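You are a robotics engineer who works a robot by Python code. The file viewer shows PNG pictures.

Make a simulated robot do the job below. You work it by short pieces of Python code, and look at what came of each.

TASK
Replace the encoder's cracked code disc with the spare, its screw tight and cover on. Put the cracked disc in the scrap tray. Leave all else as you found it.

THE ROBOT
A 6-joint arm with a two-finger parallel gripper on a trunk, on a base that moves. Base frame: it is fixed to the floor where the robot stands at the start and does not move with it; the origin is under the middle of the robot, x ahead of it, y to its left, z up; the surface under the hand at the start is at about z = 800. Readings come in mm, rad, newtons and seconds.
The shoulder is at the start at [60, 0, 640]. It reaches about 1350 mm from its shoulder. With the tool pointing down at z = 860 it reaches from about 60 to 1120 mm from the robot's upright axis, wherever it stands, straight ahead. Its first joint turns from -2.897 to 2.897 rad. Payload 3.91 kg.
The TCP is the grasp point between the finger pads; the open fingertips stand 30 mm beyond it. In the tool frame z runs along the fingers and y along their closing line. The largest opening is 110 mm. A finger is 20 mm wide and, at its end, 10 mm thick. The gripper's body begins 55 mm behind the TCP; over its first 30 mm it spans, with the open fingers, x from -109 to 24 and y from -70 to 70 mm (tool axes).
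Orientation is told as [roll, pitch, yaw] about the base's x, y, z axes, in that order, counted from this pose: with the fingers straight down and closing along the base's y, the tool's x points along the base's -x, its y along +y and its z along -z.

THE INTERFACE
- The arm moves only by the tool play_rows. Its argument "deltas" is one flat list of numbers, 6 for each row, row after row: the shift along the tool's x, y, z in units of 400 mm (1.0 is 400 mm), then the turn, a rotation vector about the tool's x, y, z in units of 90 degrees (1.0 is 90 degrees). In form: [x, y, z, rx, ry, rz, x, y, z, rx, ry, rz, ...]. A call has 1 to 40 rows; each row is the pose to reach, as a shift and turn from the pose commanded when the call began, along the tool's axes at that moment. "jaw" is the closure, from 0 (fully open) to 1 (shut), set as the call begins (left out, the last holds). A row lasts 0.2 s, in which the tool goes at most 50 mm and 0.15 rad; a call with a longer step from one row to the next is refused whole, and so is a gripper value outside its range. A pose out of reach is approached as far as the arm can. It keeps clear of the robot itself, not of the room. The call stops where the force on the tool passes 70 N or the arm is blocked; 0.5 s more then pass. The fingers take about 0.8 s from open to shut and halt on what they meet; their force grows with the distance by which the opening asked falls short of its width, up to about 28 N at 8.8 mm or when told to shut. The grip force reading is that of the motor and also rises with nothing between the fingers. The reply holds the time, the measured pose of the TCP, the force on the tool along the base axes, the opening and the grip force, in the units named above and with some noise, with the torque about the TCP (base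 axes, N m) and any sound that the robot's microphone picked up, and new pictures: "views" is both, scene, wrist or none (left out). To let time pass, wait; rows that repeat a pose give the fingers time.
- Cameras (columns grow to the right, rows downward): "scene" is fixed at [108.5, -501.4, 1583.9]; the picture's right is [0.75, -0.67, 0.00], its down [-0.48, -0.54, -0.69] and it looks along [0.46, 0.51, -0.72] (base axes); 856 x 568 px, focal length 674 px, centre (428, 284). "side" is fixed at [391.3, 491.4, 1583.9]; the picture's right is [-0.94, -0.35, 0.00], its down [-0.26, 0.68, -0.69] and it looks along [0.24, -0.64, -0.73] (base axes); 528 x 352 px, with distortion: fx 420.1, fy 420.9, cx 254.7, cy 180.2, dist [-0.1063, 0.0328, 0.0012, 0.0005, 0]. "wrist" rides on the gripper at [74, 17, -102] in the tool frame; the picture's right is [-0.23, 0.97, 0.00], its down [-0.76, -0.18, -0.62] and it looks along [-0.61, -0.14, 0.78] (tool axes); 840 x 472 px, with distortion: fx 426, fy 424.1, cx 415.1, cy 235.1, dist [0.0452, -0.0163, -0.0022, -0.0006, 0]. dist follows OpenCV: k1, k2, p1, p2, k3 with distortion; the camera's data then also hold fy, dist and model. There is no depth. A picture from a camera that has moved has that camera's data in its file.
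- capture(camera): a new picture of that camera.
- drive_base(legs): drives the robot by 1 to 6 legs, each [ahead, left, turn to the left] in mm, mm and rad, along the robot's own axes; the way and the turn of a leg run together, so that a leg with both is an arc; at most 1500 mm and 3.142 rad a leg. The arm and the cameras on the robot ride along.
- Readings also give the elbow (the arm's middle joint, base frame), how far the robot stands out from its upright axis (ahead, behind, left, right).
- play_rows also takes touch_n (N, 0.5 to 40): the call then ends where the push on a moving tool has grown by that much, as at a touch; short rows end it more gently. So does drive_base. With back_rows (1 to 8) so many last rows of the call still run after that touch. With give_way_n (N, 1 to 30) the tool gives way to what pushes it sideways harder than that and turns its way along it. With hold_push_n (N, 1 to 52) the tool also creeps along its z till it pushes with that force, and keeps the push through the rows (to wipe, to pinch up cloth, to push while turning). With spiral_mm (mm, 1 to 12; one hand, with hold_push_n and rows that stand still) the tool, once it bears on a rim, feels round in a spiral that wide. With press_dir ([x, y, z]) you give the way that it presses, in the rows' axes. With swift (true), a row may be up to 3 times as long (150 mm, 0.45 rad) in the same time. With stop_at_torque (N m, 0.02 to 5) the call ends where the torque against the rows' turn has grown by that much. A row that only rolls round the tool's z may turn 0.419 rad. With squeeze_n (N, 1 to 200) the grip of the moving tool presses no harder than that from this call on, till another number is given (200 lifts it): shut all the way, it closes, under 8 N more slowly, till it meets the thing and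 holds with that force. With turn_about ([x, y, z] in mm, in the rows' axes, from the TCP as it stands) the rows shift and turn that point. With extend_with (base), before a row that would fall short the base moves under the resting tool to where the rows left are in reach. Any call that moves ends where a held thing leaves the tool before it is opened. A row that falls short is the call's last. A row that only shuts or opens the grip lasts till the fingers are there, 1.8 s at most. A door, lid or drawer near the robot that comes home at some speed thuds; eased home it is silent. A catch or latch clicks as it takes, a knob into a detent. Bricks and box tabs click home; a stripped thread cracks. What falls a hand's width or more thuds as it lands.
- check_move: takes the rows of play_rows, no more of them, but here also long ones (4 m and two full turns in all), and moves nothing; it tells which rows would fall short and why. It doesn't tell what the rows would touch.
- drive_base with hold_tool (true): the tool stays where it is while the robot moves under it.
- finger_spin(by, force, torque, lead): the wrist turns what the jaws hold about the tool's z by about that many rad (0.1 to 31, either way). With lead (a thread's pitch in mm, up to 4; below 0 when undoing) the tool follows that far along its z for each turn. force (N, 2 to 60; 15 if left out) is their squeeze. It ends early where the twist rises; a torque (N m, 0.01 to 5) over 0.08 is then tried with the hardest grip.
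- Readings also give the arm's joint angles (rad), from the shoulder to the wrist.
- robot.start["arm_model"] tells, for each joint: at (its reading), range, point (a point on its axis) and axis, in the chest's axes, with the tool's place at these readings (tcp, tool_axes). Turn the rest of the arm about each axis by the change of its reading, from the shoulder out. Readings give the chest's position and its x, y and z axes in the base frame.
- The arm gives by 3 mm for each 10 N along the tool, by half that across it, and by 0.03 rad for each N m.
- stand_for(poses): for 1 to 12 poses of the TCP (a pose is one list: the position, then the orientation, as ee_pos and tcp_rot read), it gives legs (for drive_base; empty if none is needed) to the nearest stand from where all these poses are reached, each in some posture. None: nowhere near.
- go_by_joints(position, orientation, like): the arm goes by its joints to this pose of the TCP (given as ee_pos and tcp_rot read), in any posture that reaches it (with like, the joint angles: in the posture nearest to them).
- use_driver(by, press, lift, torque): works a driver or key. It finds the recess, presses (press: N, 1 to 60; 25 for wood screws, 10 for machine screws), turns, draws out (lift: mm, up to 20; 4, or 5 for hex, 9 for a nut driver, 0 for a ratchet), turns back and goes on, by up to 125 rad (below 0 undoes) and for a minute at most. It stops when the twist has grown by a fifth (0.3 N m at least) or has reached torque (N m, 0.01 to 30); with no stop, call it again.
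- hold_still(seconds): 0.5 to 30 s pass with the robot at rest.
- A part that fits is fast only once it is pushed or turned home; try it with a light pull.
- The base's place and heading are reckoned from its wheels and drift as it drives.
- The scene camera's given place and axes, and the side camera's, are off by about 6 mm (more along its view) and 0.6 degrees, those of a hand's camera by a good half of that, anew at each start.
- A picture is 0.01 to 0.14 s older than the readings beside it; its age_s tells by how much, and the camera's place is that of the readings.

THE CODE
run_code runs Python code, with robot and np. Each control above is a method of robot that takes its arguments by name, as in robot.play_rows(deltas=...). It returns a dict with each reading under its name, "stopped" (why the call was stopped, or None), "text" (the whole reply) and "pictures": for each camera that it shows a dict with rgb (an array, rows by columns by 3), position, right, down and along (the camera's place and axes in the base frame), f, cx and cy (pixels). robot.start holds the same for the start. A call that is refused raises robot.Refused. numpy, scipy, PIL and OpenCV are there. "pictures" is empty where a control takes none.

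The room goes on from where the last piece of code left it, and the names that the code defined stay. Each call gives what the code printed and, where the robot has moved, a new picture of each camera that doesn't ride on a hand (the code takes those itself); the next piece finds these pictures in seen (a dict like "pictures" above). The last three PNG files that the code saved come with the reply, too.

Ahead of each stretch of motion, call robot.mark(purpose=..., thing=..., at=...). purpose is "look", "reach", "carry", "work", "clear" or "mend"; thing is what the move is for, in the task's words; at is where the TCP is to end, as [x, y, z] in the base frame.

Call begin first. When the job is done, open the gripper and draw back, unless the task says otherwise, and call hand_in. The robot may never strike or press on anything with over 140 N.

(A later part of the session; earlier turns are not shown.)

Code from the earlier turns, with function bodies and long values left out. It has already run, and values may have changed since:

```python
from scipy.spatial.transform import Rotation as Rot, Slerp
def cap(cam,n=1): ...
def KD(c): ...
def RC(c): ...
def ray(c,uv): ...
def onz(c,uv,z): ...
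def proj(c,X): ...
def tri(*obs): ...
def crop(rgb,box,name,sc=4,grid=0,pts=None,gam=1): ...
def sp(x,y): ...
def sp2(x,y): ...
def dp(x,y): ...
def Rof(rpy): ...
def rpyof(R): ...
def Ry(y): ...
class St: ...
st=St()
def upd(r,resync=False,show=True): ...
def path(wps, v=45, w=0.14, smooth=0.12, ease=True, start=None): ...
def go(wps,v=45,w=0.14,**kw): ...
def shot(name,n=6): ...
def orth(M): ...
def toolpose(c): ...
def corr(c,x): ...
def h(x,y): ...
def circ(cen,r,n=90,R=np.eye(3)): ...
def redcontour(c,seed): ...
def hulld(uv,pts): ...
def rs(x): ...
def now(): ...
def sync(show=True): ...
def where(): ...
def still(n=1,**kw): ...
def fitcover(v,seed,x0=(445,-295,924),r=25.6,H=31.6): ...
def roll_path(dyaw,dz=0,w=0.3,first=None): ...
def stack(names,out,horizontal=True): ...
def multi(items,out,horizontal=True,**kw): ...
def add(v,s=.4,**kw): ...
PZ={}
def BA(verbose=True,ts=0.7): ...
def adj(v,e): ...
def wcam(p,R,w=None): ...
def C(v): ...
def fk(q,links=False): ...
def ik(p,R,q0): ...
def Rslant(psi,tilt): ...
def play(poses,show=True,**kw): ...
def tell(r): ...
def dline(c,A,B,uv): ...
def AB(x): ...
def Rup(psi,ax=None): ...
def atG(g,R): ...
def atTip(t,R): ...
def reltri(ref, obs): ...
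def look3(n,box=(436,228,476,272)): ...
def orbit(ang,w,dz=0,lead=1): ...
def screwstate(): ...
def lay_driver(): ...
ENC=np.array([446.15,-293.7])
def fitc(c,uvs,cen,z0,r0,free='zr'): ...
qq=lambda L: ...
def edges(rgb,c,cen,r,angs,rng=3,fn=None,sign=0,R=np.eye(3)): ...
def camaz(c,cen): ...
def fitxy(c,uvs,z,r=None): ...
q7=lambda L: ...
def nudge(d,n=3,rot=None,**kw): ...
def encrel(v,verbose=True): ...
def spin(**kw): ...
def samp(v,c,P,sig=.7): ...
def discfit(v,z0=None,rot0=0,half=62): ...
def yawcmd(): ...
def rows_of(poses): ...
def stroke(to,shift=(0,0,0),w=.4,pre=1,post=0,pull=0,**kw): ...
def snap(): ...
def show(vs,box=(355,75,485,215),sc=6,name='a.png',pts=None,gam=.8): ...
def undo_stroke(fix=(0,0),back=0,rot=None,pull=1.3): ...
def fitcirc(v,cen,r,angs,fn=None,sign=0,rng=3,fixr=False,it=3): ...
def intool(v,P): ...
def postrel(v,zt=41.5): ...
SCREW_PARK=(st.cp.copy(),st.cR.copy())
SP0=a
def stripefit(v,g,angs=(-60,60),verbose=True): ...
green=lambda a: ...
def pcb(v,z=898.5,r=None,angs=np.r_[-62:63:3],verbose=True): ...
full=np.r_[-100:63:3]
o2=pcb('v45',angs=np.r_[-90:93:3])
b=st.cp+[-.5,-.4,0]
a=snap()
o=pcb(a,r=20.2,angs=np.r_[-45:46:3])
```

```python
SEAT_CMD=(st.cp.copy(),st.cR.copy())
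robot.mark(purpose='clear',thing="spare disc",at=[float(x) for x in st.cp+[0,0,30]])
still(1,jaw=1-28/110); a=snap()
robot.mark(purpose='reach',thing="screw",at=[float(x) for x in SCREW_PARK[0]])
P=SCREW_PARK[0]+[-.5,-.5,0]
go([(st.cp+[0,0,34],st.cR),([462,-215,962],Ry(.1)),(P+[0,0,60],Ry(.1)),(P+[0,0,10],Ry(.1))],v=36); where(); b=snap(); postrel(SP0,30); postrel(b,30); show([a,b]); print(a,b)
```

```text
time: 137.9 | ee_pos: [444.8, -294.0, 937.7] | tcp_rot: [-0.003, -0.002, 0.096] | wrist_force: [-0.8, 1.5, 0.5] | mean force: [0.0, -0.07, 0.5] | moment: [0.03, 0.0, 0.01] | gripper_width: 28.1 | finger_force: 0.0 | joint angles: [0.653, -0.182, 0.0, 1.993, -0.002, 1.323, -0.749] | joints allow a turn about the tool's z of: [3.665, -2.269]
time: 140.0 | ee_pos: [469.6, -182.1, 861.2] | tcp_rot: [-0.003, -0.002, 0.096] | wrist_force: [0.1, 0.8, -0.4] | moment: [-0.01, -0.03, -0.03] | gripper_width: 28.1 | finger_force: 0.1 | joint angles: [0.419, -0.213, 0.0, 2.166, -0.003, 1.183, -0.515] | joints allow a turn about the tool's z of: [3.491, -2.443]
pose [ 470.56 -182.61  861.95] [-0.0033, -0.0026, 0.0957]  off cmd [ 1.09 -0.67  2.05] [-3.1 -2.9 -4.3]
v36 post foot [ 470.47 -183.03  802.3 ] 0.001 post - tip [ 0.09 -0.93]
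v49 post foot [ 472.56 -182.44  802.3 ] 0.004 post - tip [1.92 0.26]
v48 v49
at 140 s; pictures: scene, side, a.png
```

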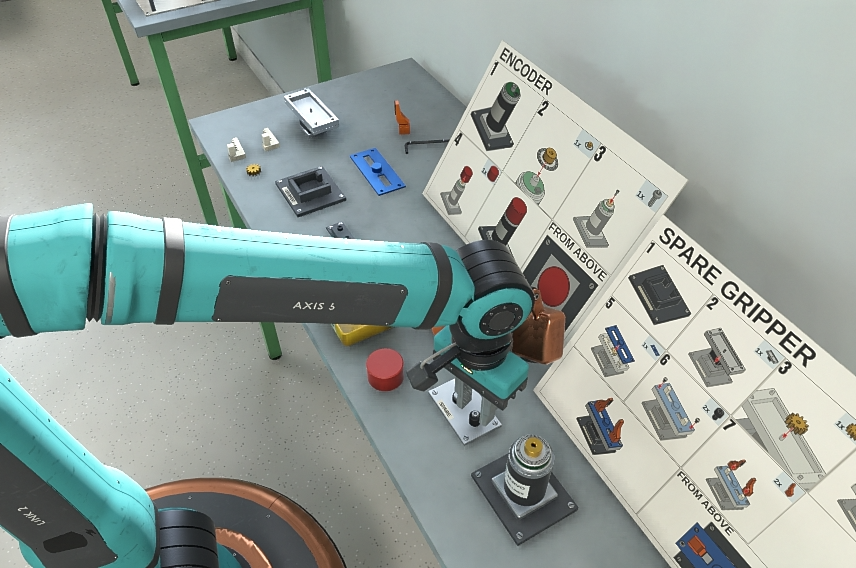

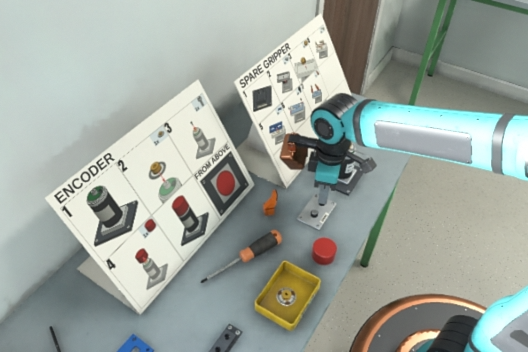

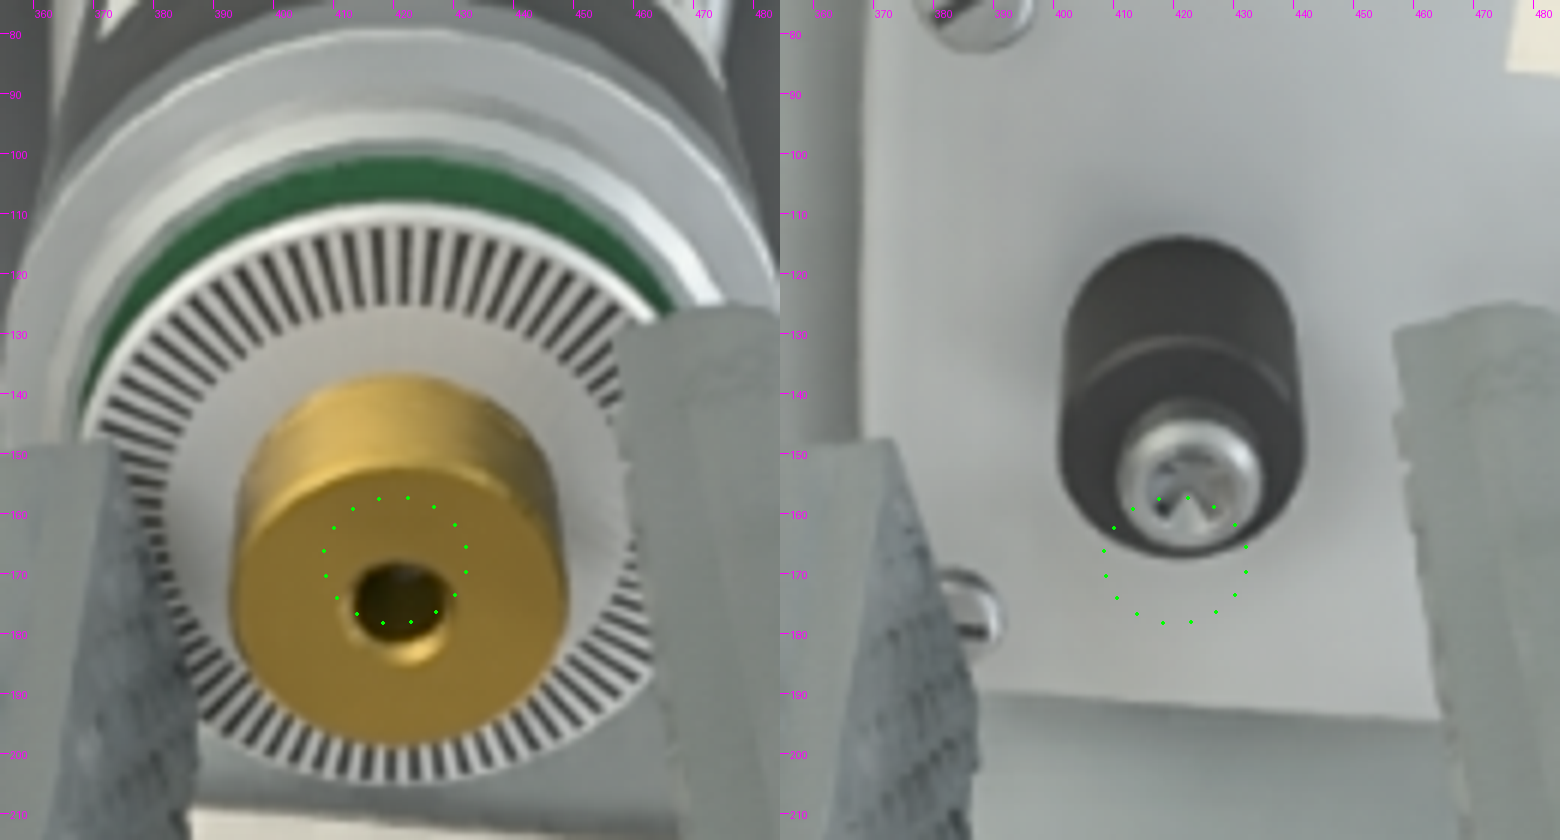

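```python
b=st.cp+[1.0,.4,0]
r=play([(b-[0,0,z],st.cR) for z in(2,5,7.5,9,10,11,12,13,13.5)],jaw=1-13/110,touch_n=1.5); where(); a=snap(); postrel(a,30); show([SP0,a])
```

```text
time: 141.9 | ee_pos: [471.9, -181.9, 850.4] | tcp_rot: [-0.003, 0.0, 0.096] | wrist_force: [-0.3, -0.7, 0.2] | moment: [0.0, 0.02, 0.01] | gripper_width: 13.6 | finger_force: 0.0 | joint angles: [0.415, -0.202, 0.0, 2.178, -0.003, 1.164, -0.51] | joints allow a turn about the tool's z of: [3.491, -2.443] | stopped in row 7: the force on the tool changed by as much as was asked; the commanded pose now lies on the row's line, as far along as the tool got
pose [ 470.9  -181.39  850.7 ] [-0.0025, 0.0019, 0.0967]  off cmd [0.44 0.15 2.05] [-2.6  1.7 -3.3]
v50 post foot [ 470.41 -182.52  802.3 ] 0.002 post - tip [-0.44 -1.05]
at 142 s; pictures: scene, side, a.png
```

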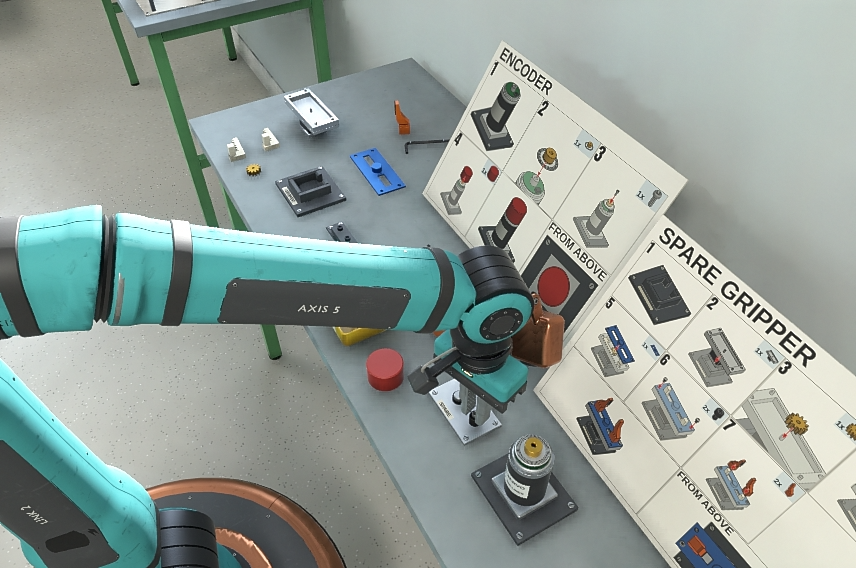

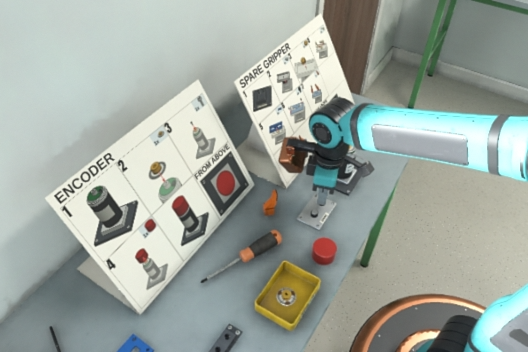

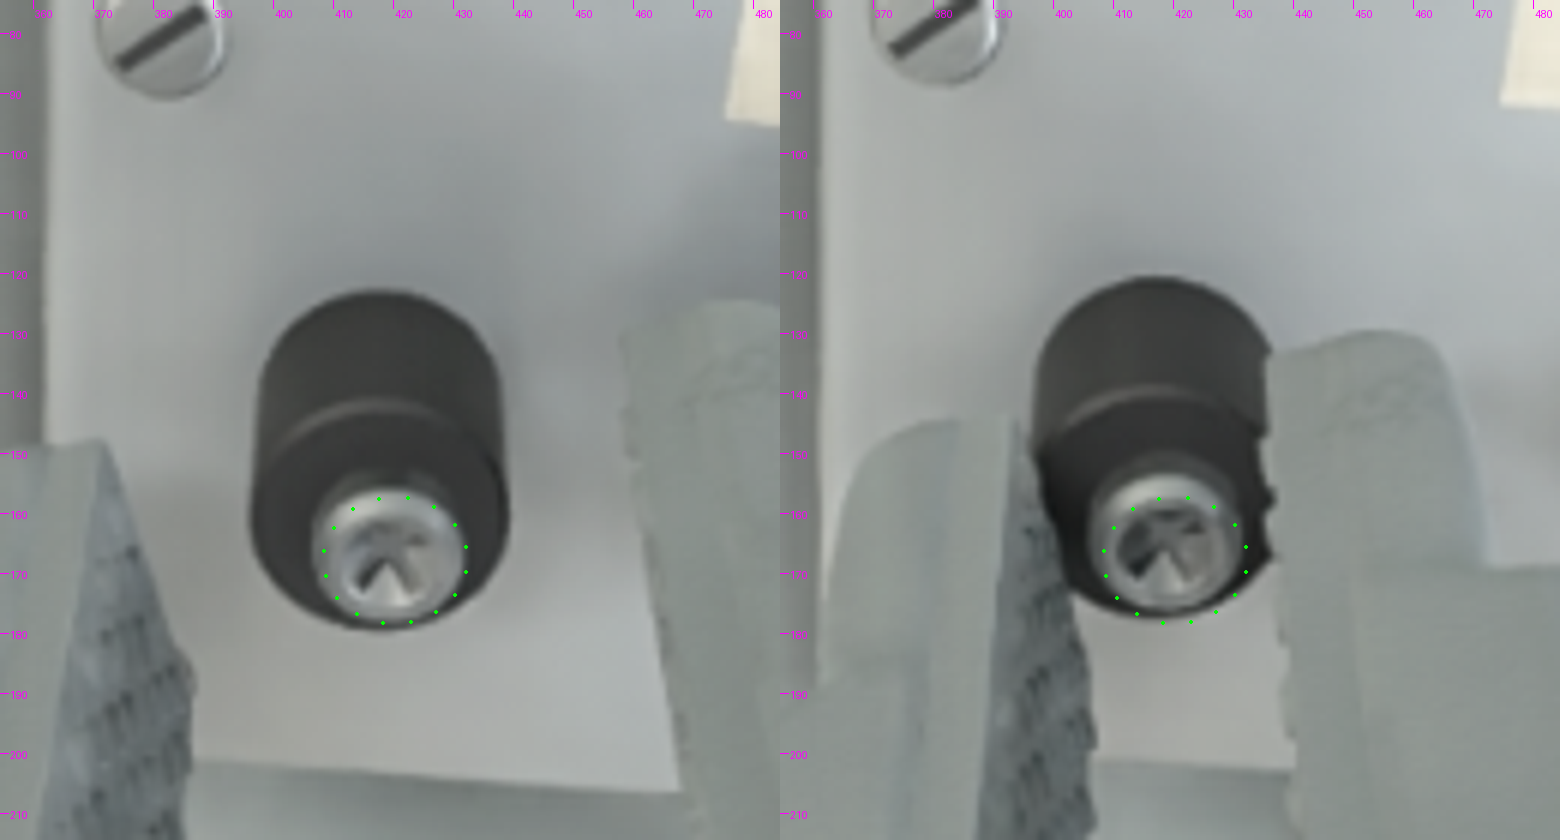

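```python
nudge([-.35,-.3,-.1],n=4,jaw=1.0,squeeze_n=16); a=snap()
robot.mark(purpose='carry',thing="screw",at=[*ENC,951])
r=play([(st.cp+[0,0,z],st.cR) for z in(2,5,9,13,17)],touch_n=5); b=snap(); show([a,b,'v33'],box=(380,110,460,200),sc=7); where()
```

```text
time: 143.1 | ee_pos: [471.5, -182.3, 850.4] | tcp_rot: [-0.003, 0.0, 0.096] | wrist_force: [1.2, -0.3, -0.2] | mean force: [0.63, 0.14, 0.0] | moment: [0.01, -0.03, -0.01] | gripper_width: 8.2 | finger_force: 17.4 | joint angles: [0.415, -0.204, 0.0, 2.178, -0.003, 1.164, -0.511] | joints allow a turn about the tool's z of: [3.491, -2.443]
time: 144.7 | ee_pos: [469.5, -181.5, 867.0] | tcp_rot: [-0.002, 0.001, 0.098] | wrist_force: [-0.4, 0.4, 0.1] | moment: [0.04, 0.0, 0.04] | gripper_width: 8.2 | finger_force: 17.0 | joint angles: [0.417, -0.213, 0.0, 2.154, -0.003, 1.197, -0.513] | joints allow a turn about the tool's z of: [3.491, -2.443]
pose [ 470.75 -181.98  866.95] [-0.0027, 0.0014, 0.0958]  off cmd [ 0.64 -0.14  1.4 ] [-2.9  1.1 -4.2]
at 145 s; pictures: scene, side, a.png
```

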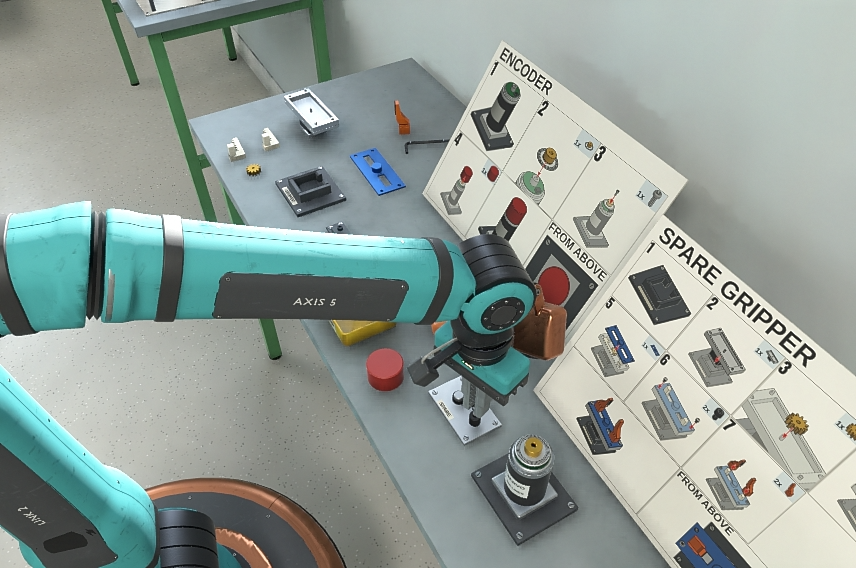

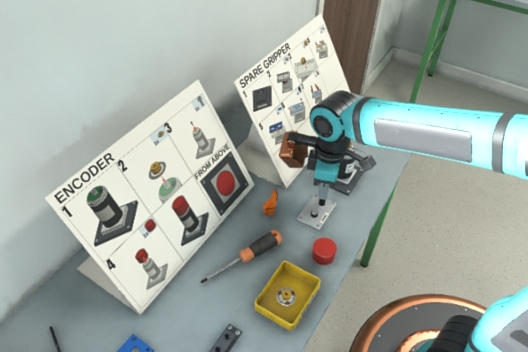

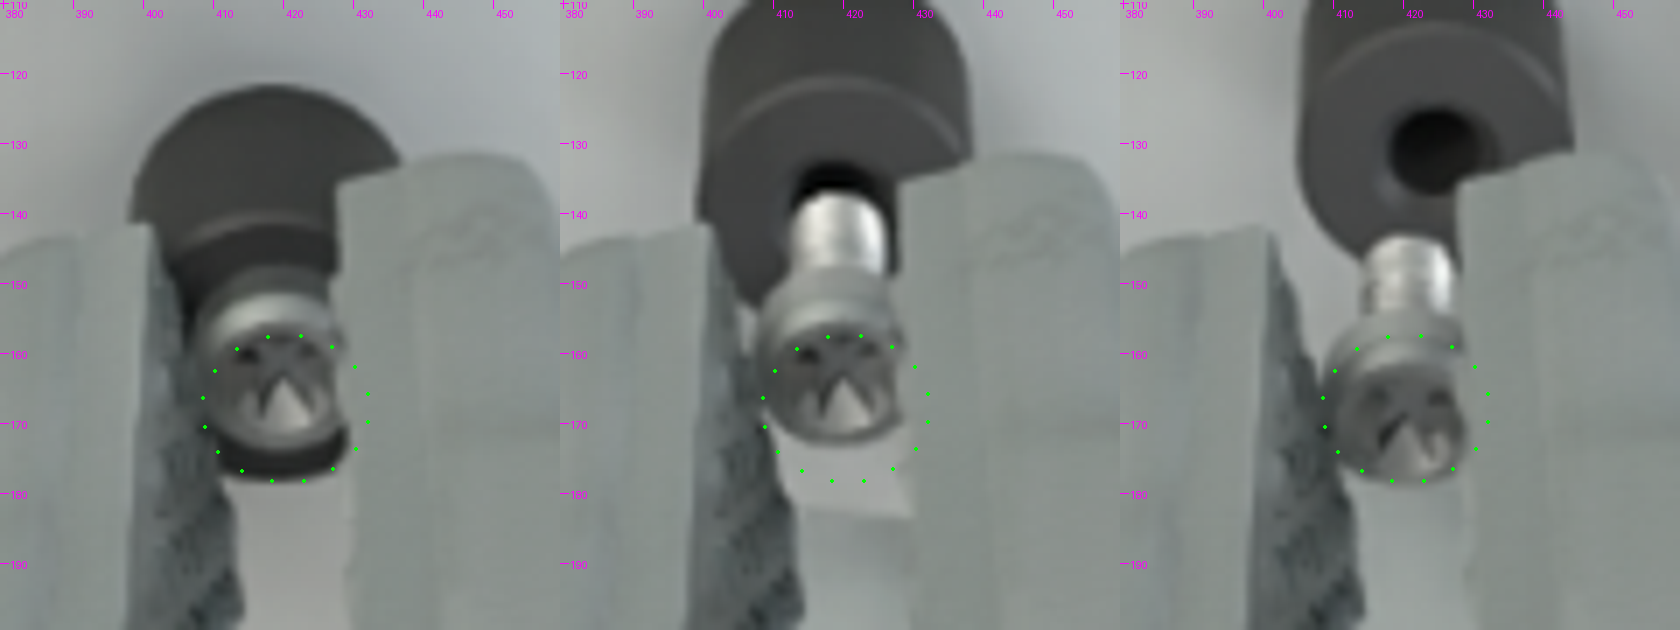

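```python
sT=np.array([1.25,-.1,42.7]); EC=np.array([445.6,-293.5,0]); P=EC-Ry(2.2)@[sT[0],sT[1],0]
go([(st.cp+[0,0,75],Ry(.4)),([455,-250,982],Ry(1.3)),(P+[0,0,978],Ry(2.0)),(P+[0,0,964],Ry(2.2))],v=40); where(); a=snap()
def holerel(v,verbose=True):
    d=stripefit(v,[*(encrel(v,False)+adj(v,np.zeros(6))[0][:2]),905.0],(-60,55),verbose); encrel(v,verbose); return intool(v,d)
holerel(a); pcb(a,r=20.2,angs=np.r_[-45:46:3]); show([a]); print(a)
```

```text
time: 148.4 | ee_pos: [444.2, -292.0, 964.9] | tcp_rot: [0.003, 0.007, 2.199] | wrist_force: [-0.2, -0.8, 0.3] | moment: [-0.01, -0.01, -0.01] | gripper_width: 8.2 | finger_force: 17.2 | joint angles: [0.649, -0.188, 0.0, 1.953, -0.005, 1.372, -2.847] | joints allow a turn about the tool's z of: [5.76, -0.175]
pose [ 443.49 -292.34  965.93] [0.0047, 0.008, 2.1959]  off cmd [-1.3   0.2   1.93] [-9.2 -0.9 -4.1]
v53 disc [ 444.91 -293.96  906.8 ] 0.24 in tool [ 1.68 -0.49 59.15]
v53 enc [ 445.35 -293.29] 0.32  enc - fingertip axis [ 1.84 -0.67]
v53 pcb [ 445.03 -293.74  898.5 ] 20.2 0.034 tool [ 1.5  -0.75 67.44]
v53
at 148 s; pictures: scene, side, a.png
```

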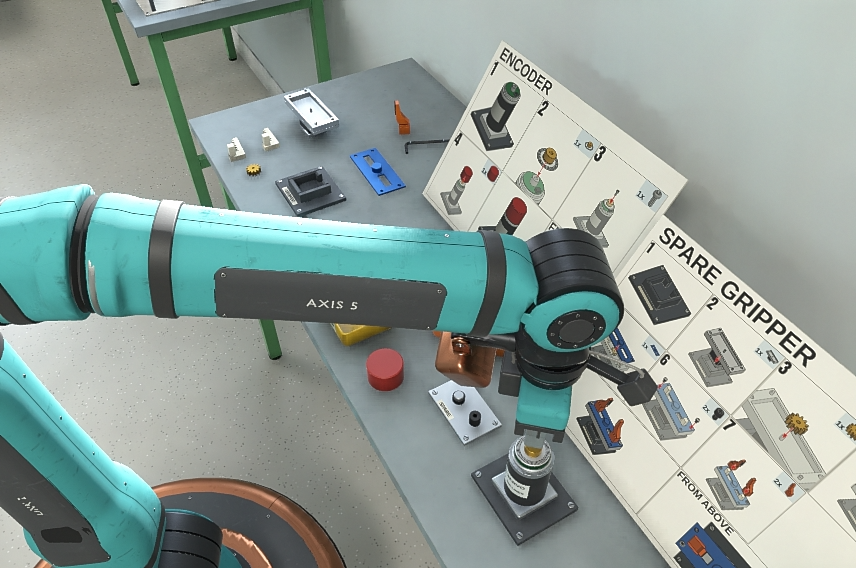

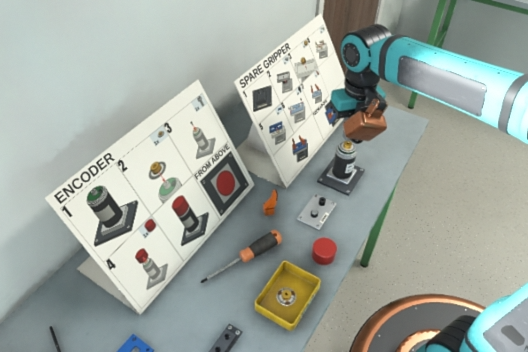

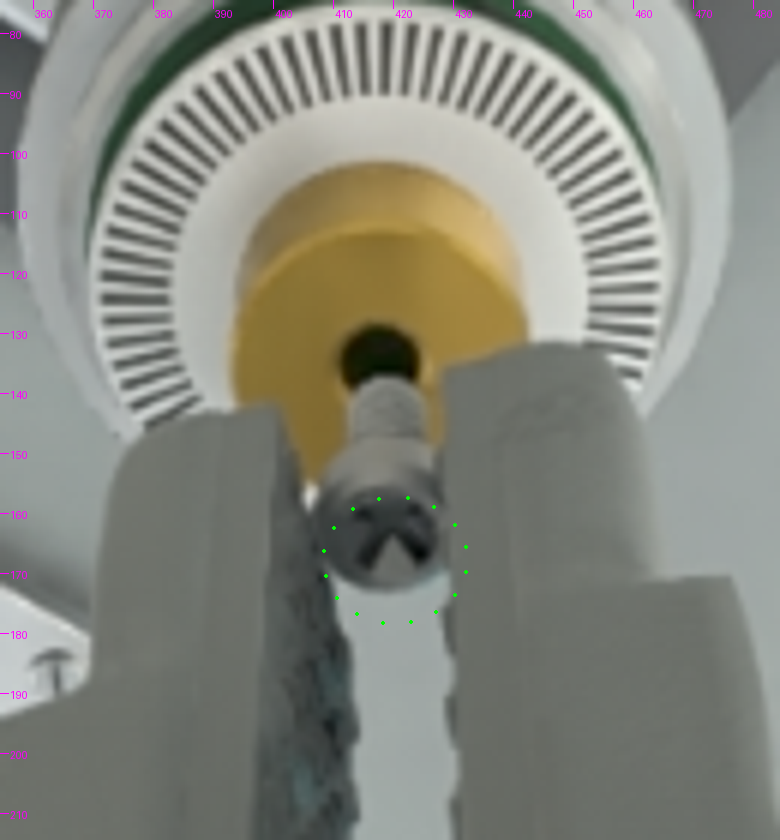

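```python
b=st.cp+[.3,0,0]; Rn=Rot.from_rotvec([.003,0,0]).as_matrix()@st.cR
r=play([(b-[0,0,z],Rn) for z in(2,4,5.5,7,9,11,12.5,14,15,16,17,18)],touch_n=3); where(); a=snap(); holerel(a); show([a,'v31']); print(st.cp)
```

```text
time: 151.1 | ee_pos: [445.5, -292.7, 950.5] | tcp_rot: [-0.003, 0.003, 2.199] | wrist_force: [-0.3, -0.2, 0.7] | moment: [-0.02, 0.0, 0.02] | gripper_width: 8.1 | finger_force: 16.6 | joint angles: [0.651, -0.185, 0.0, 1.976, 0.003, 1.346, -2.85] | joints allow a turn about the tool's z of: [5.76, -0.175] | stopped in row 11: the force on the tool changed by as much as was asked; the commanded pose now lies on the row's line, as far along as the tool got
pose [ 445.01 -291.55  950.66] [-0.0064, 0.0034, 2.1977]  off cmd [-0.07  1.    1.91] [-2.  -7.2 -2.3]
v54 disc [ 445.96 -292.9   905.79] 0.26 in tool [ 1.5   0.31 44.88]
v54 enc [ 446.23 -292.77] 0.05  enc - fingertip axis [ 1.   -1.25]
[ 445.084 -292.548  948.75 ]
at 151 s; pictures: scene, side, a.png
```

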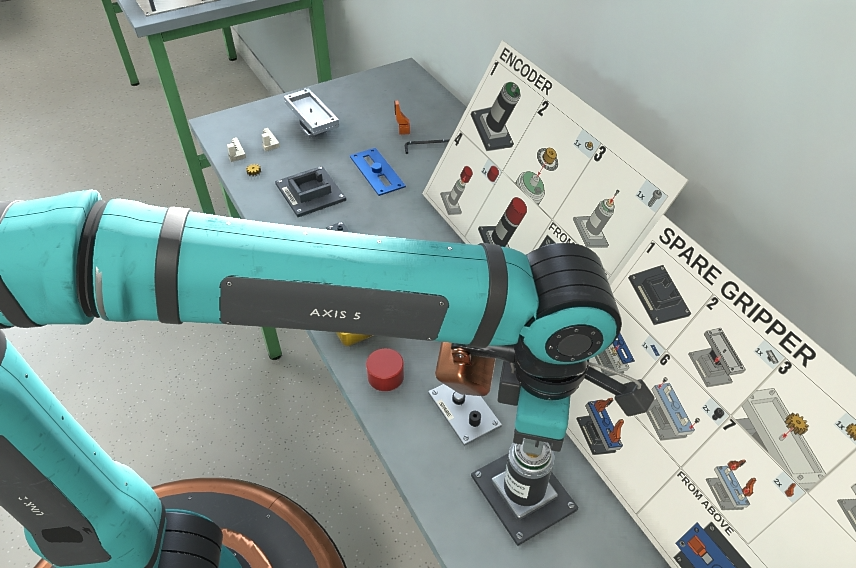

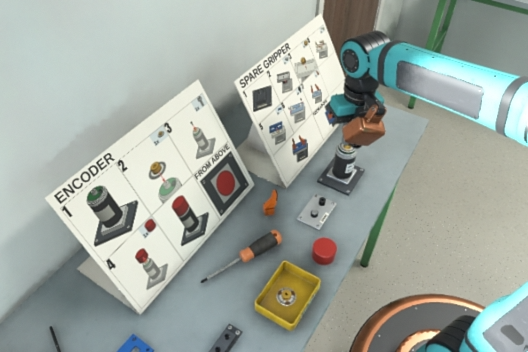

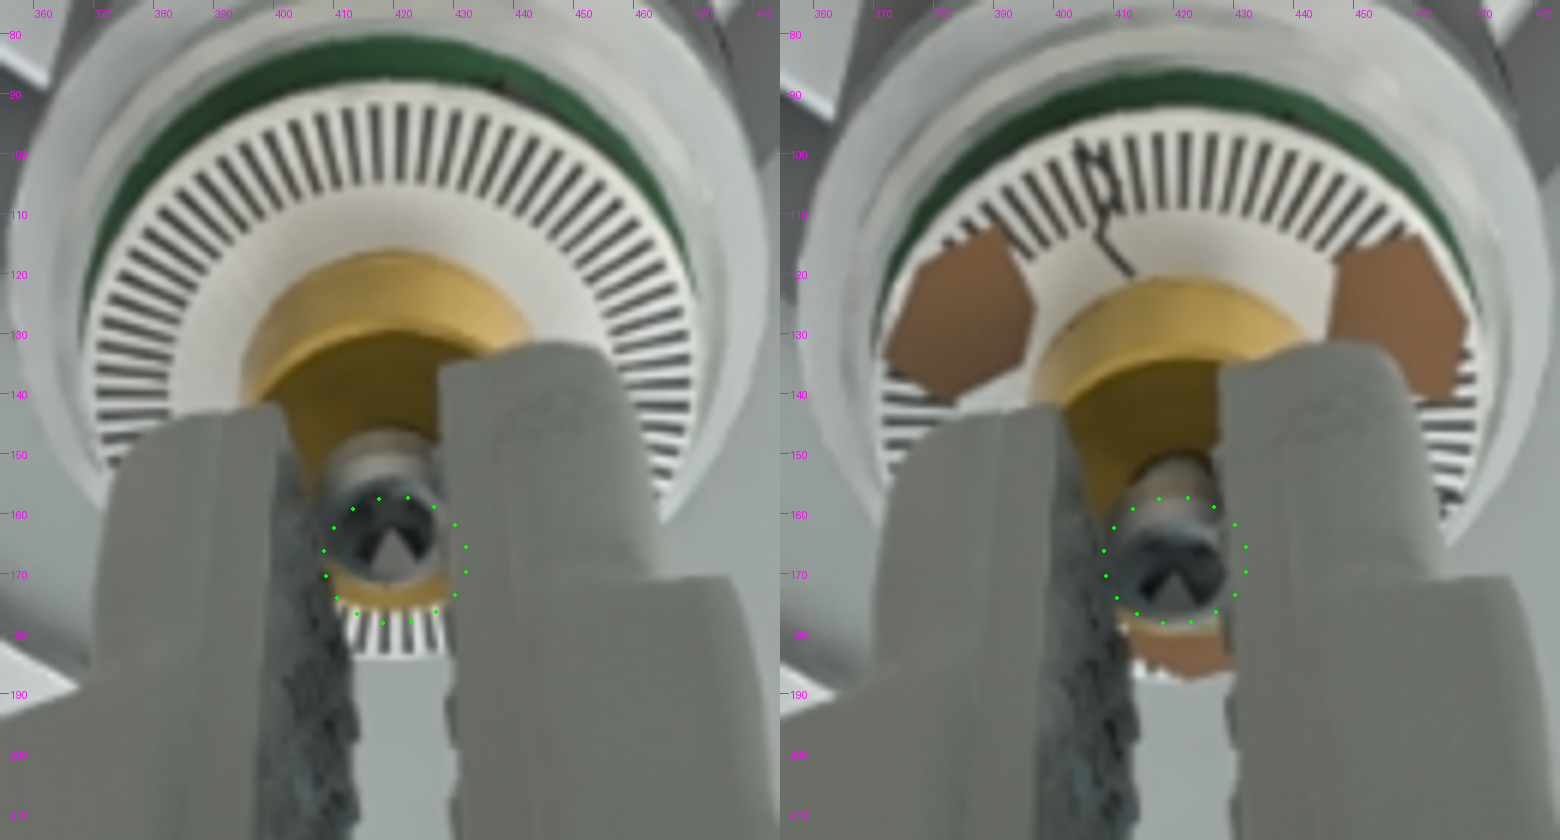

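```python
robot.mark(purpose='work',thing="screw",at=[*ENC,947.5])
def in_stroke(ecc=(0,0),pre=0.,lead=.71,w=.3,post=0,pull=0,**kw):
    e=np.array([*ecc,0.]); c0=st.cp+st.cR@e; ps=roll_path(-3.4-yawcmd(),0,w); n=len(ps)
    ps=[(st.cp-[0,0,pre],st.cR)]+[(c0-R@e-[0,0,pre+lead*(i+1)/n],R) for i,(p,R) in enumerate(ps)]
    ps+=[(ps[-1][0]+[0,0,pull],ps[-1][1])]*post
    return play(ps,**kw)
try: r=in_stroke((1.1,0),pre=.8,post=3,pull=1.8,stop_at_torque=.1)
except robot.Refused as e: print(e)
where(); a=snap(); holerel(a); show([a]); print(st.cp)
```

```text
time: 156.0 | ee_pos: [443.8, -293.7, 950.2] | tcp_rot: [0.0, -0.002, 2.882] | wrist_force: [-2.6, -1.7, -4.6] | mean force: [-2.86, -1.04, -4.29] | moment: [-0.05, 0.09, 0.01] | gripper_width: 8.3 | finger_force: 16.8 | joint angles: [0.653, -0.183, 0.0, 1.976, 0.002, 1.347, 2.749] | joints allow a turn about the tool's z of: [0.175, -5.76]
pose [ 444.26 -293.07  950.2 ] [0.0005, -0.0001, 2.8791]  off cmd [-0.41  0.09  1.16] [-3.5  0.2 -4.1]
v55 disc [ 445.34 -293.47  905.74] 0.49 in tool [ 1.15  0.08 44.46]
v55 enc [ 445.48 -293.5 ] 0.05  enc - fingertip axis [ 1.23 -0.42]
[ 444.667 -293.156  949.038]
at 156 s; pictures: scene, side, a.png
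```

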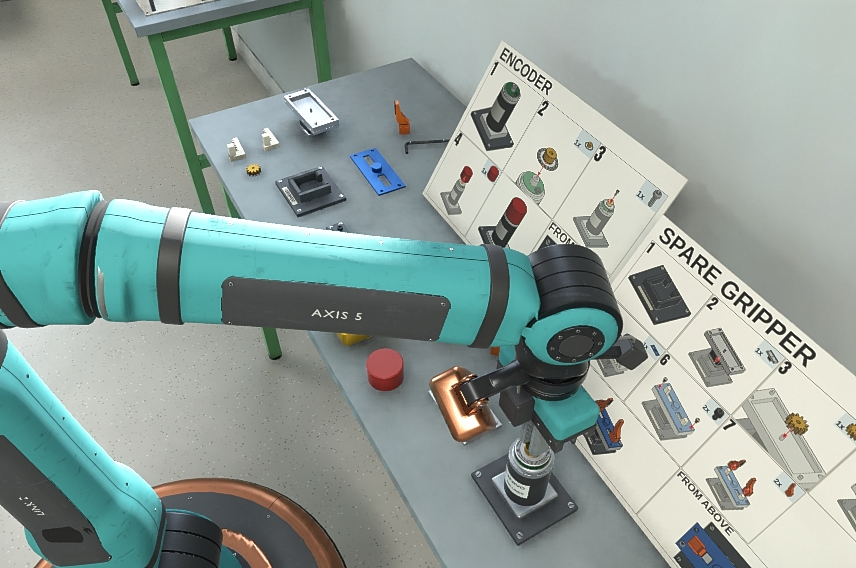

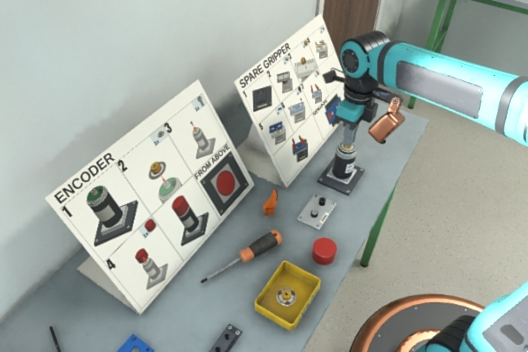

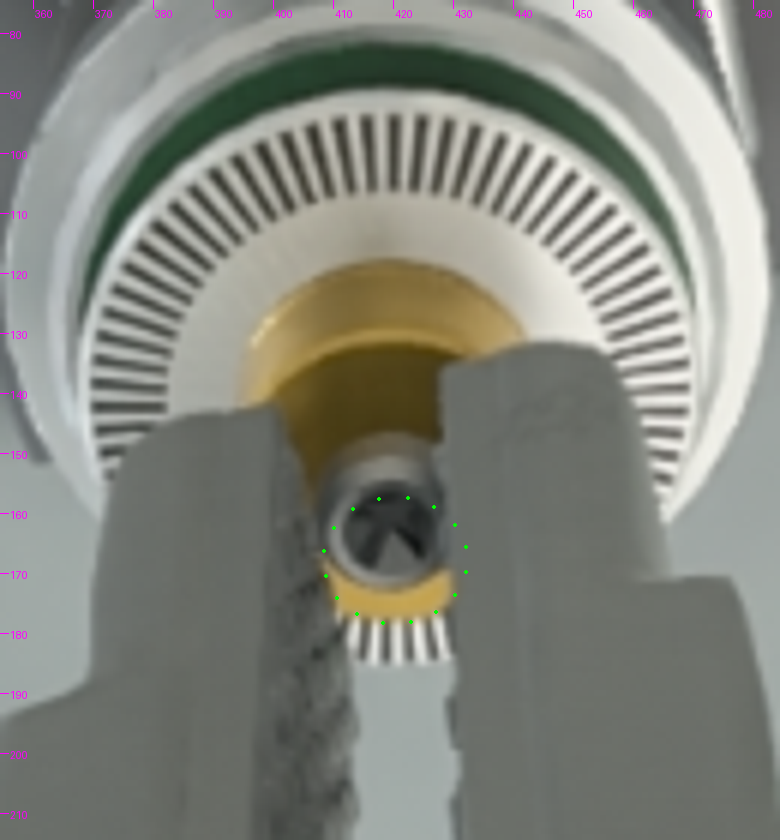

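```python
def back_stroke(target,to=2.2):
    ps=roll_path(to-yawcmd(),0,.4); sh=np.array(target)-st.cp
    ps=[(st.cp,st.cR)]+[(p+sh*min(1,(i+1)/5),R) for i,(p,R) in enumerate(ps)]
    play(ps,jaw=1-16/110,show=False); a=snap(); encrel(a); return a
XY=np.array([445.45,-293.55]); out=[]
for z in(947.0,946.7):
    a=back_stroke([*XY,z]); r=in_stroke(w=.35,post=3,jaw=1.0,stop_at_torque=.07); b=snap(); holerel(b); out+=[a,b]
    if r['stopped']: break
    XY=XY+np.clip(np.array(r.get('mean force',r['wrist_force'])[:2])*.07,-.3,.3)
show(out,box=(385,110,455,200),sc=6); print(st.cp,XY)
```

```text
v56 enc [ 445.76 -293.5 ] 0.05  enc - fingertip axis [ 0.83 -0.18]
time: 165.6 | ee_pos: [445.6, -293.7, 948.5] | tcp_rot: [0.004, 0.0, 2.884] | wrist_force: [0.5, 1.3, 0.6] | mean force: [0.03, 0.82, 0.36] | moment: [0.05, 0.01, 0.0] | gripper_width: 8.0 | finger_force: 19.9 | joint angles: [0.651, -0.182, 0.0, 1.976, -0.002, 1.342, 2.751] | joints allow a turn about the tool's z of: [0.175, -5.76]
v57 disc [ 445.78 -292.16  906.33] 0.5 in tool [-0.21 -0.06 43.17]
v57 enc [ 445.73 -292.23] 0.07  enc - fingertip axis [-0.24 -0.01]
v58 enc [ 445.09 -293.19] 0.04  enc - fingertip axis [0.36 0.17]
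time: 174.7 | ee_pos: [446.5, -293.8, 947.8] | tcp_rot: [0.001, 0.004, 2.875] | wrist_force: [2.4, -1.6, -0.2] | mean force: [2.54, -2.29, -0.31] | moment: [-0.06, -0.05, -0.01] | gripper_width: 8.2 | finger_force: 18.0 | joint angles: [0.653, -0.182, 0.0, 1.977, 0.002, 1.34, 2.758] | joints allow a turn about the tool's z of: [0.175, -5.76]
v59 disc [ 445.51 -293.25  904.35] 0.48 in tool [-0.44 -0.02 42.67]
v59 enc [ 446.12 -293.52] 0.06  enc - fingertip axis [ 0.25 -0.14]
[ 445.452 -293.493  945.99 ] [ 445.63  -293.653]
at 175 s; pictures: scene, side, a.png
```

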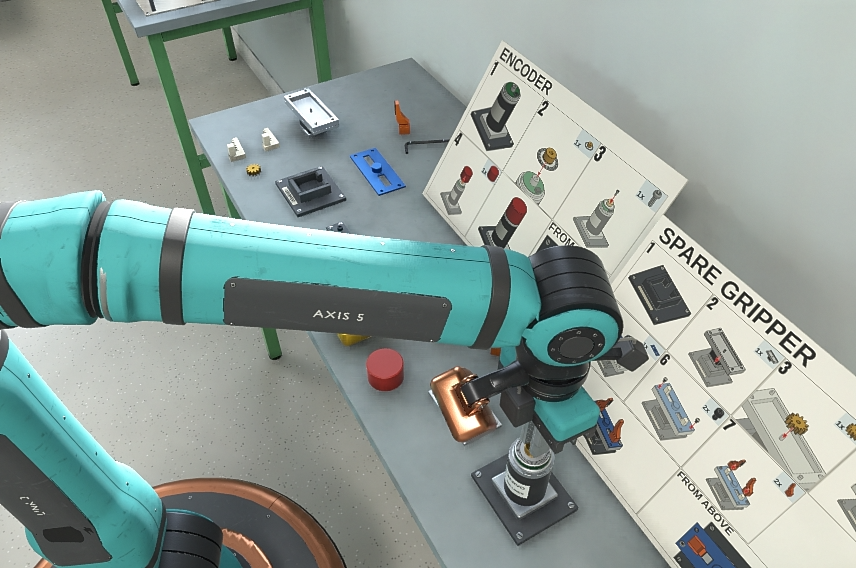

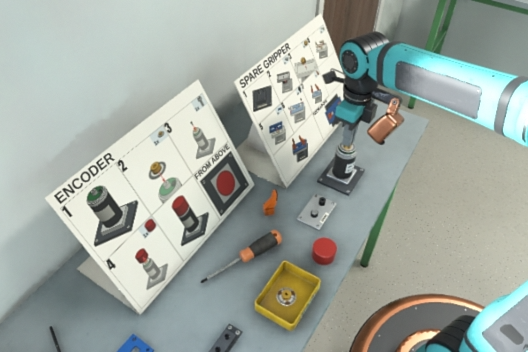

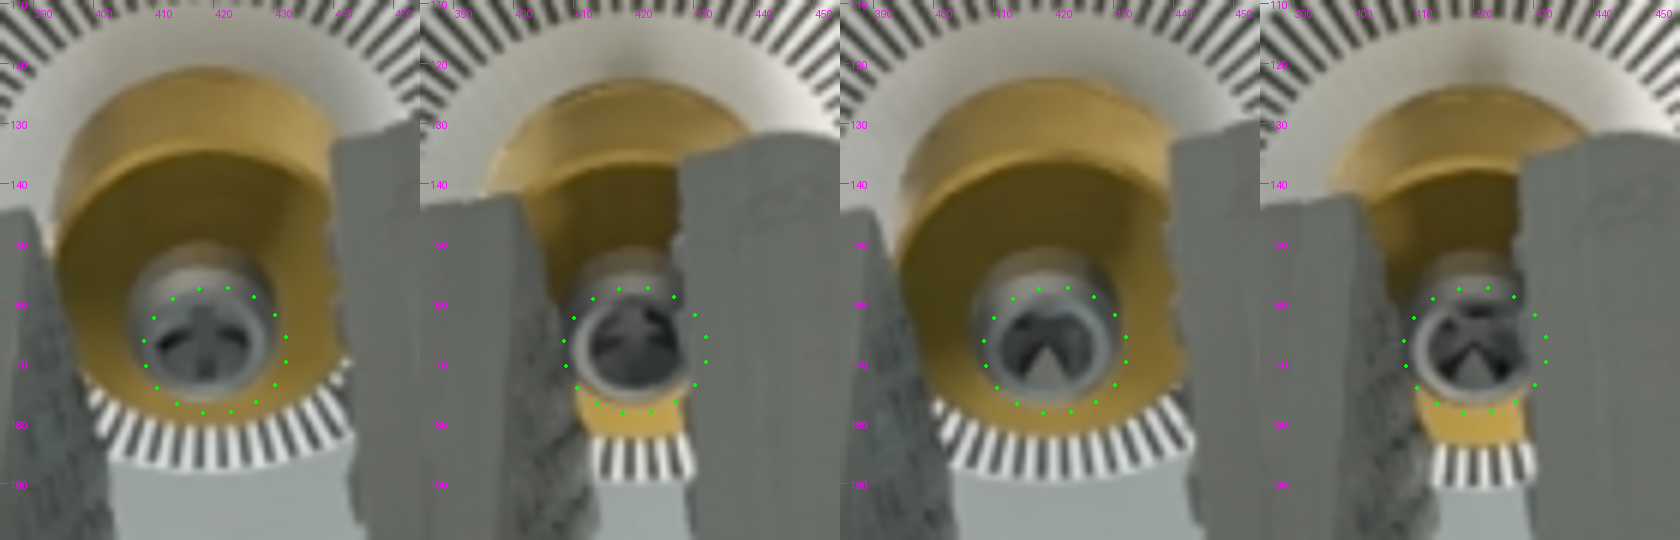

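```python
out=[]
for z in(946.3,946.1):
    a=back_stroke([*XY,z]); r=in_stroke(w=.3,lead=.65,jaw=1.0,stop_at_torque=.05); b=snap(); holerel(b); out+=[a,b]
    if r['stopped']: break
    XY=XY+np.clip(np.array(r.get('mean force',r['wrist_force'])[:2])*.07,-.3,.3)
show(out,box=(385,110,455,200),sc=6); print(st.cp,XY,yawcmd()); where()
```

```text
v60 enc [ 445.39 -293.01] 0.11  enc - fingertip axis [0.07 1.97]
time: 184.2 | ee_pos: [446.3, -293.2, 948.3] | tcp_rot: [0.005, 0.003, 2.877] | wrist_force: [2.1, -2.5, 0.5] | moment: [-0.02, -0.1, 0.01] | gripper_width: 7.7 | finger_force: 17.4 | joint angles: [0.649, -0.183, 0.0, 1.977, -0.003, 1.34, 2.756] | joints allow a turn about the tool's z of: [0.175, -5.76]
v61 disc [ 445.55 -293.81  906.33] 0.48 in tool [-0.3  -0.06 43.08]
v61 enc [ 445.6  -293.78] 0.03  enc - fingertip axis [-0.19  0.11]
v62 enc [ 446.09 -292.59] 0.04  enc - fingertip axis [0.29 0.99]
time: 191.9 | ee_pos: [445.5, -293.3, 948.1] | tcp_rot: [0.005, 0.002, -0.803] | wrist_force: [-0.7, -0.8, 1.0] | moment: [-0.01, 0.02, 0.01] | gripper_width: 7.6 | finger_force: 19.3 | joint angles: [0.654, -0.18, 0.0, 1.976, 0.005, 1.346, 0.148] | joints allow a turn about the tool's z of: [2.793, -3.142] | stopped in row 13: the torque grew by the amount asked; the commanded pose is now the measured one
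v63 disc [ 445.77 -294.09  905.12] 0.2 in tool [ 0.09 -0.22 42.59]
v63 enc [ 445.99 -294.05] 0.06  enc - fingertip axis [0.02 0.01]
[ 445.777 -293.828  945.752] [ 445.777 -293.828] -0.8063152057976872
pose [ 445.94 -294.22  947.71] [0.0044, 0.0029, -0.8043]  off cmd [ 0.16 -0.39  1.96] [ 2.1 -1.1  2. ]
at 192 s; pictures: scene, side, a.png
```

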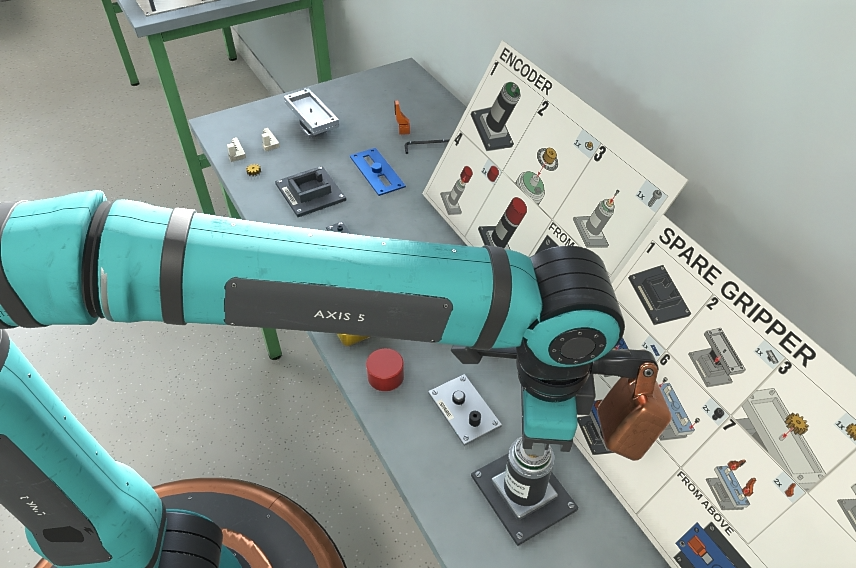

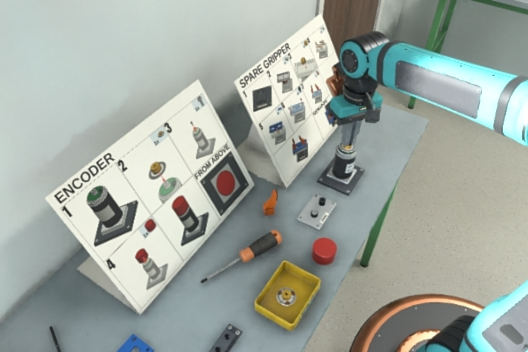

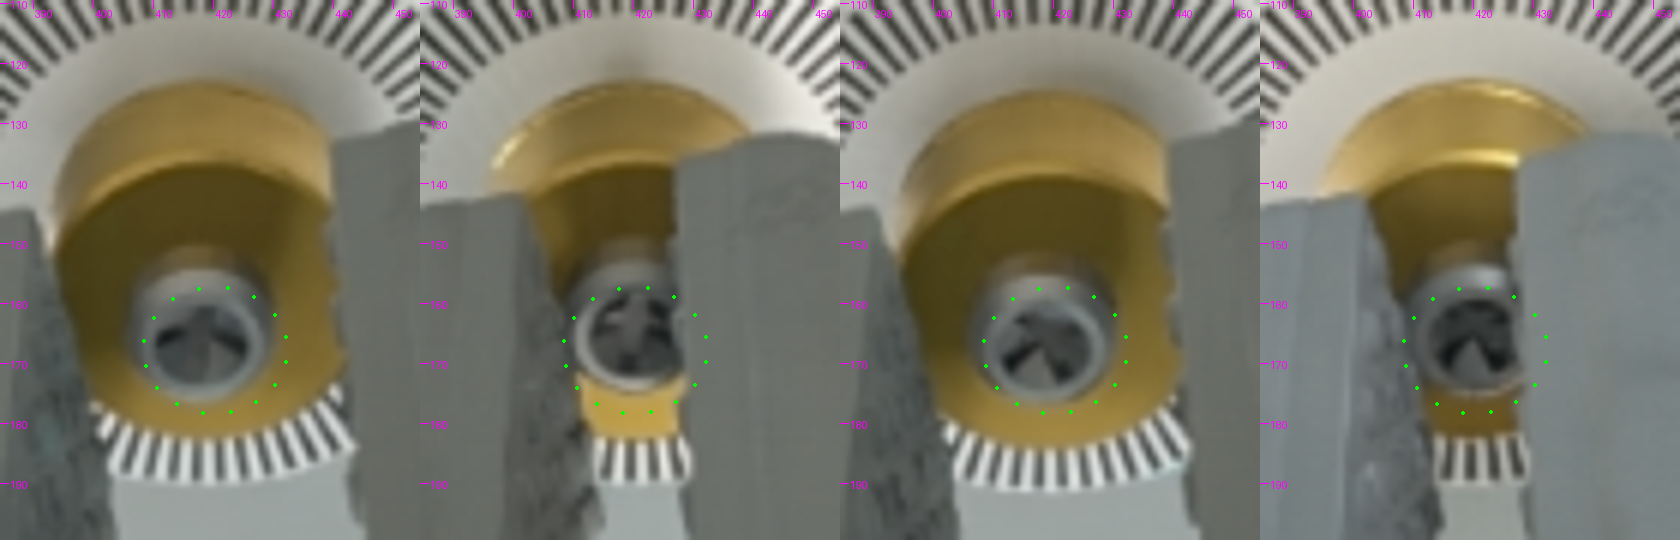

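```python
ps=roll_path(-.5,-.05,.08); r=play([(st.cp,st.cR)]+ps+ps[-1:]*2,jaw=1.0,squeeze_n=200); a=snap(); show(['v63',a],box=(385,110,455,200),sc=8); where()
```

```text
time: 194.2 | ee_pos: [445.7, -293.5, 948.1] | tcp_rot: [0.004, 0.003, -1.298] | wrist_force: [-0.8, -0.2, 0.0] | mean force: [-0.15, -0.2, 0.62] | moment: [0.01, 0.08, -0.02] | gripper_width: 7.6 | finger_force: 19.2 | joint angles: [0.654, -0.18, 0.0, 1.976, 0.005, 1.344, 0.644] | joints allow a turn about the tool's z of: [2.269, -3.665]
pose [ 446.31 -293.18  948.35] [0.0033, 0.004, -1.2992]  off cmd [0.54 0.65 2.65] [ 1.7 -2.1  7.1]
at 194 s; pictures: scene, side, a.png
```

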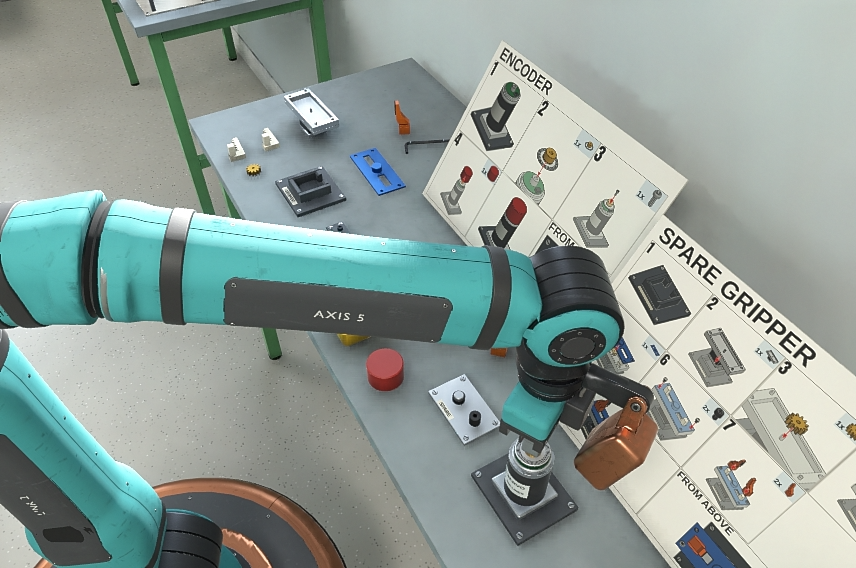

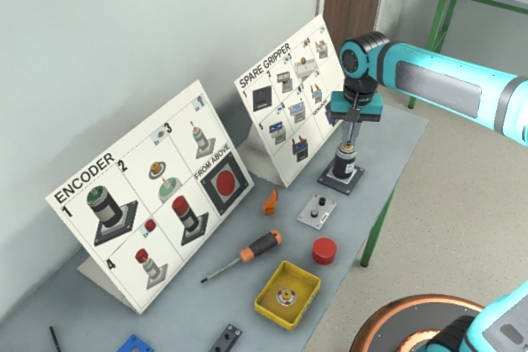

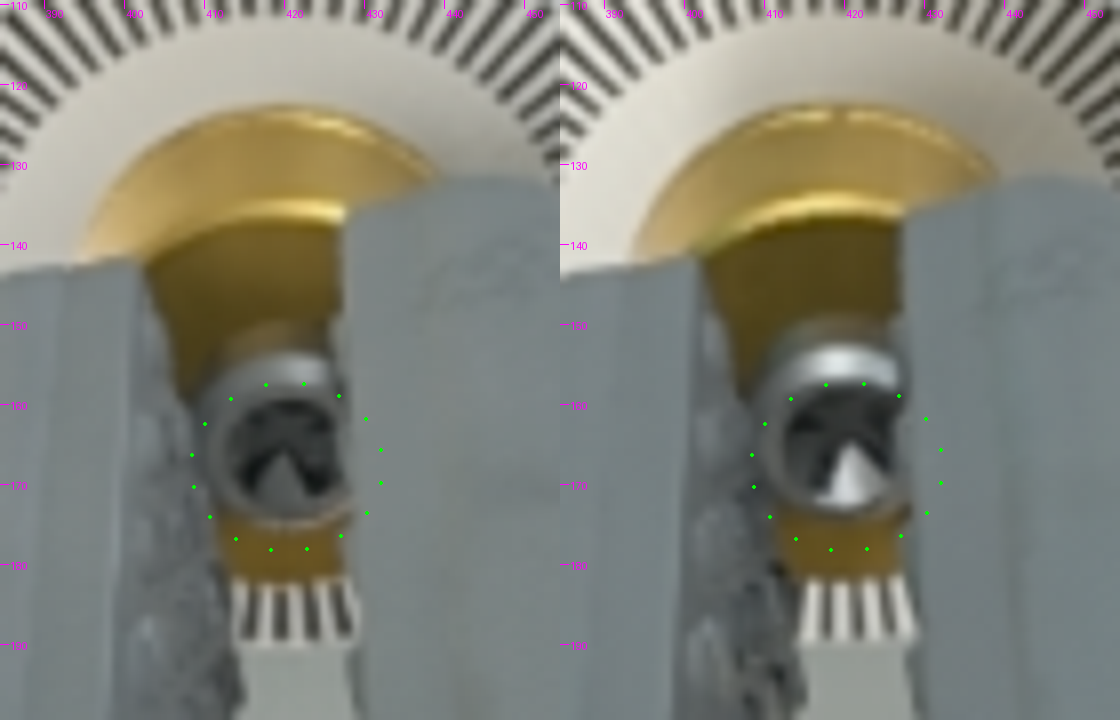

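```python
ps=roll_path(-.7,-.05,.15); r=play(ps); a=snap(); show(['v64',a],box=(385,110,455,200),sc=8); where()
```

```text
time: 195.8 | ee_pos: [445.4, -293.6, 948.1] | tcp_rot: [0.001, 0.005, -1.998] | wrist_force: [-1.0, -1.0, 0.3] | moment: [0.0, 0.05, 0.04] | gripper_width: 8.0 | finger_force: 20.5 | joint angles: [0.654, -0.18, 0.0, 1.976, 0.007, 1.344, 1.342] | joints allow a turn about the tool's z of: [1.571, -4.363]
pose [ 445.83 -294.86  949.11] [0.0025, 0.0074, -1.9993]  off cmd [ 0.06 -1.03  3.46] [ 2.7 -5.4  7. ]
at 196 s; pictures: scene, side, a.png
```

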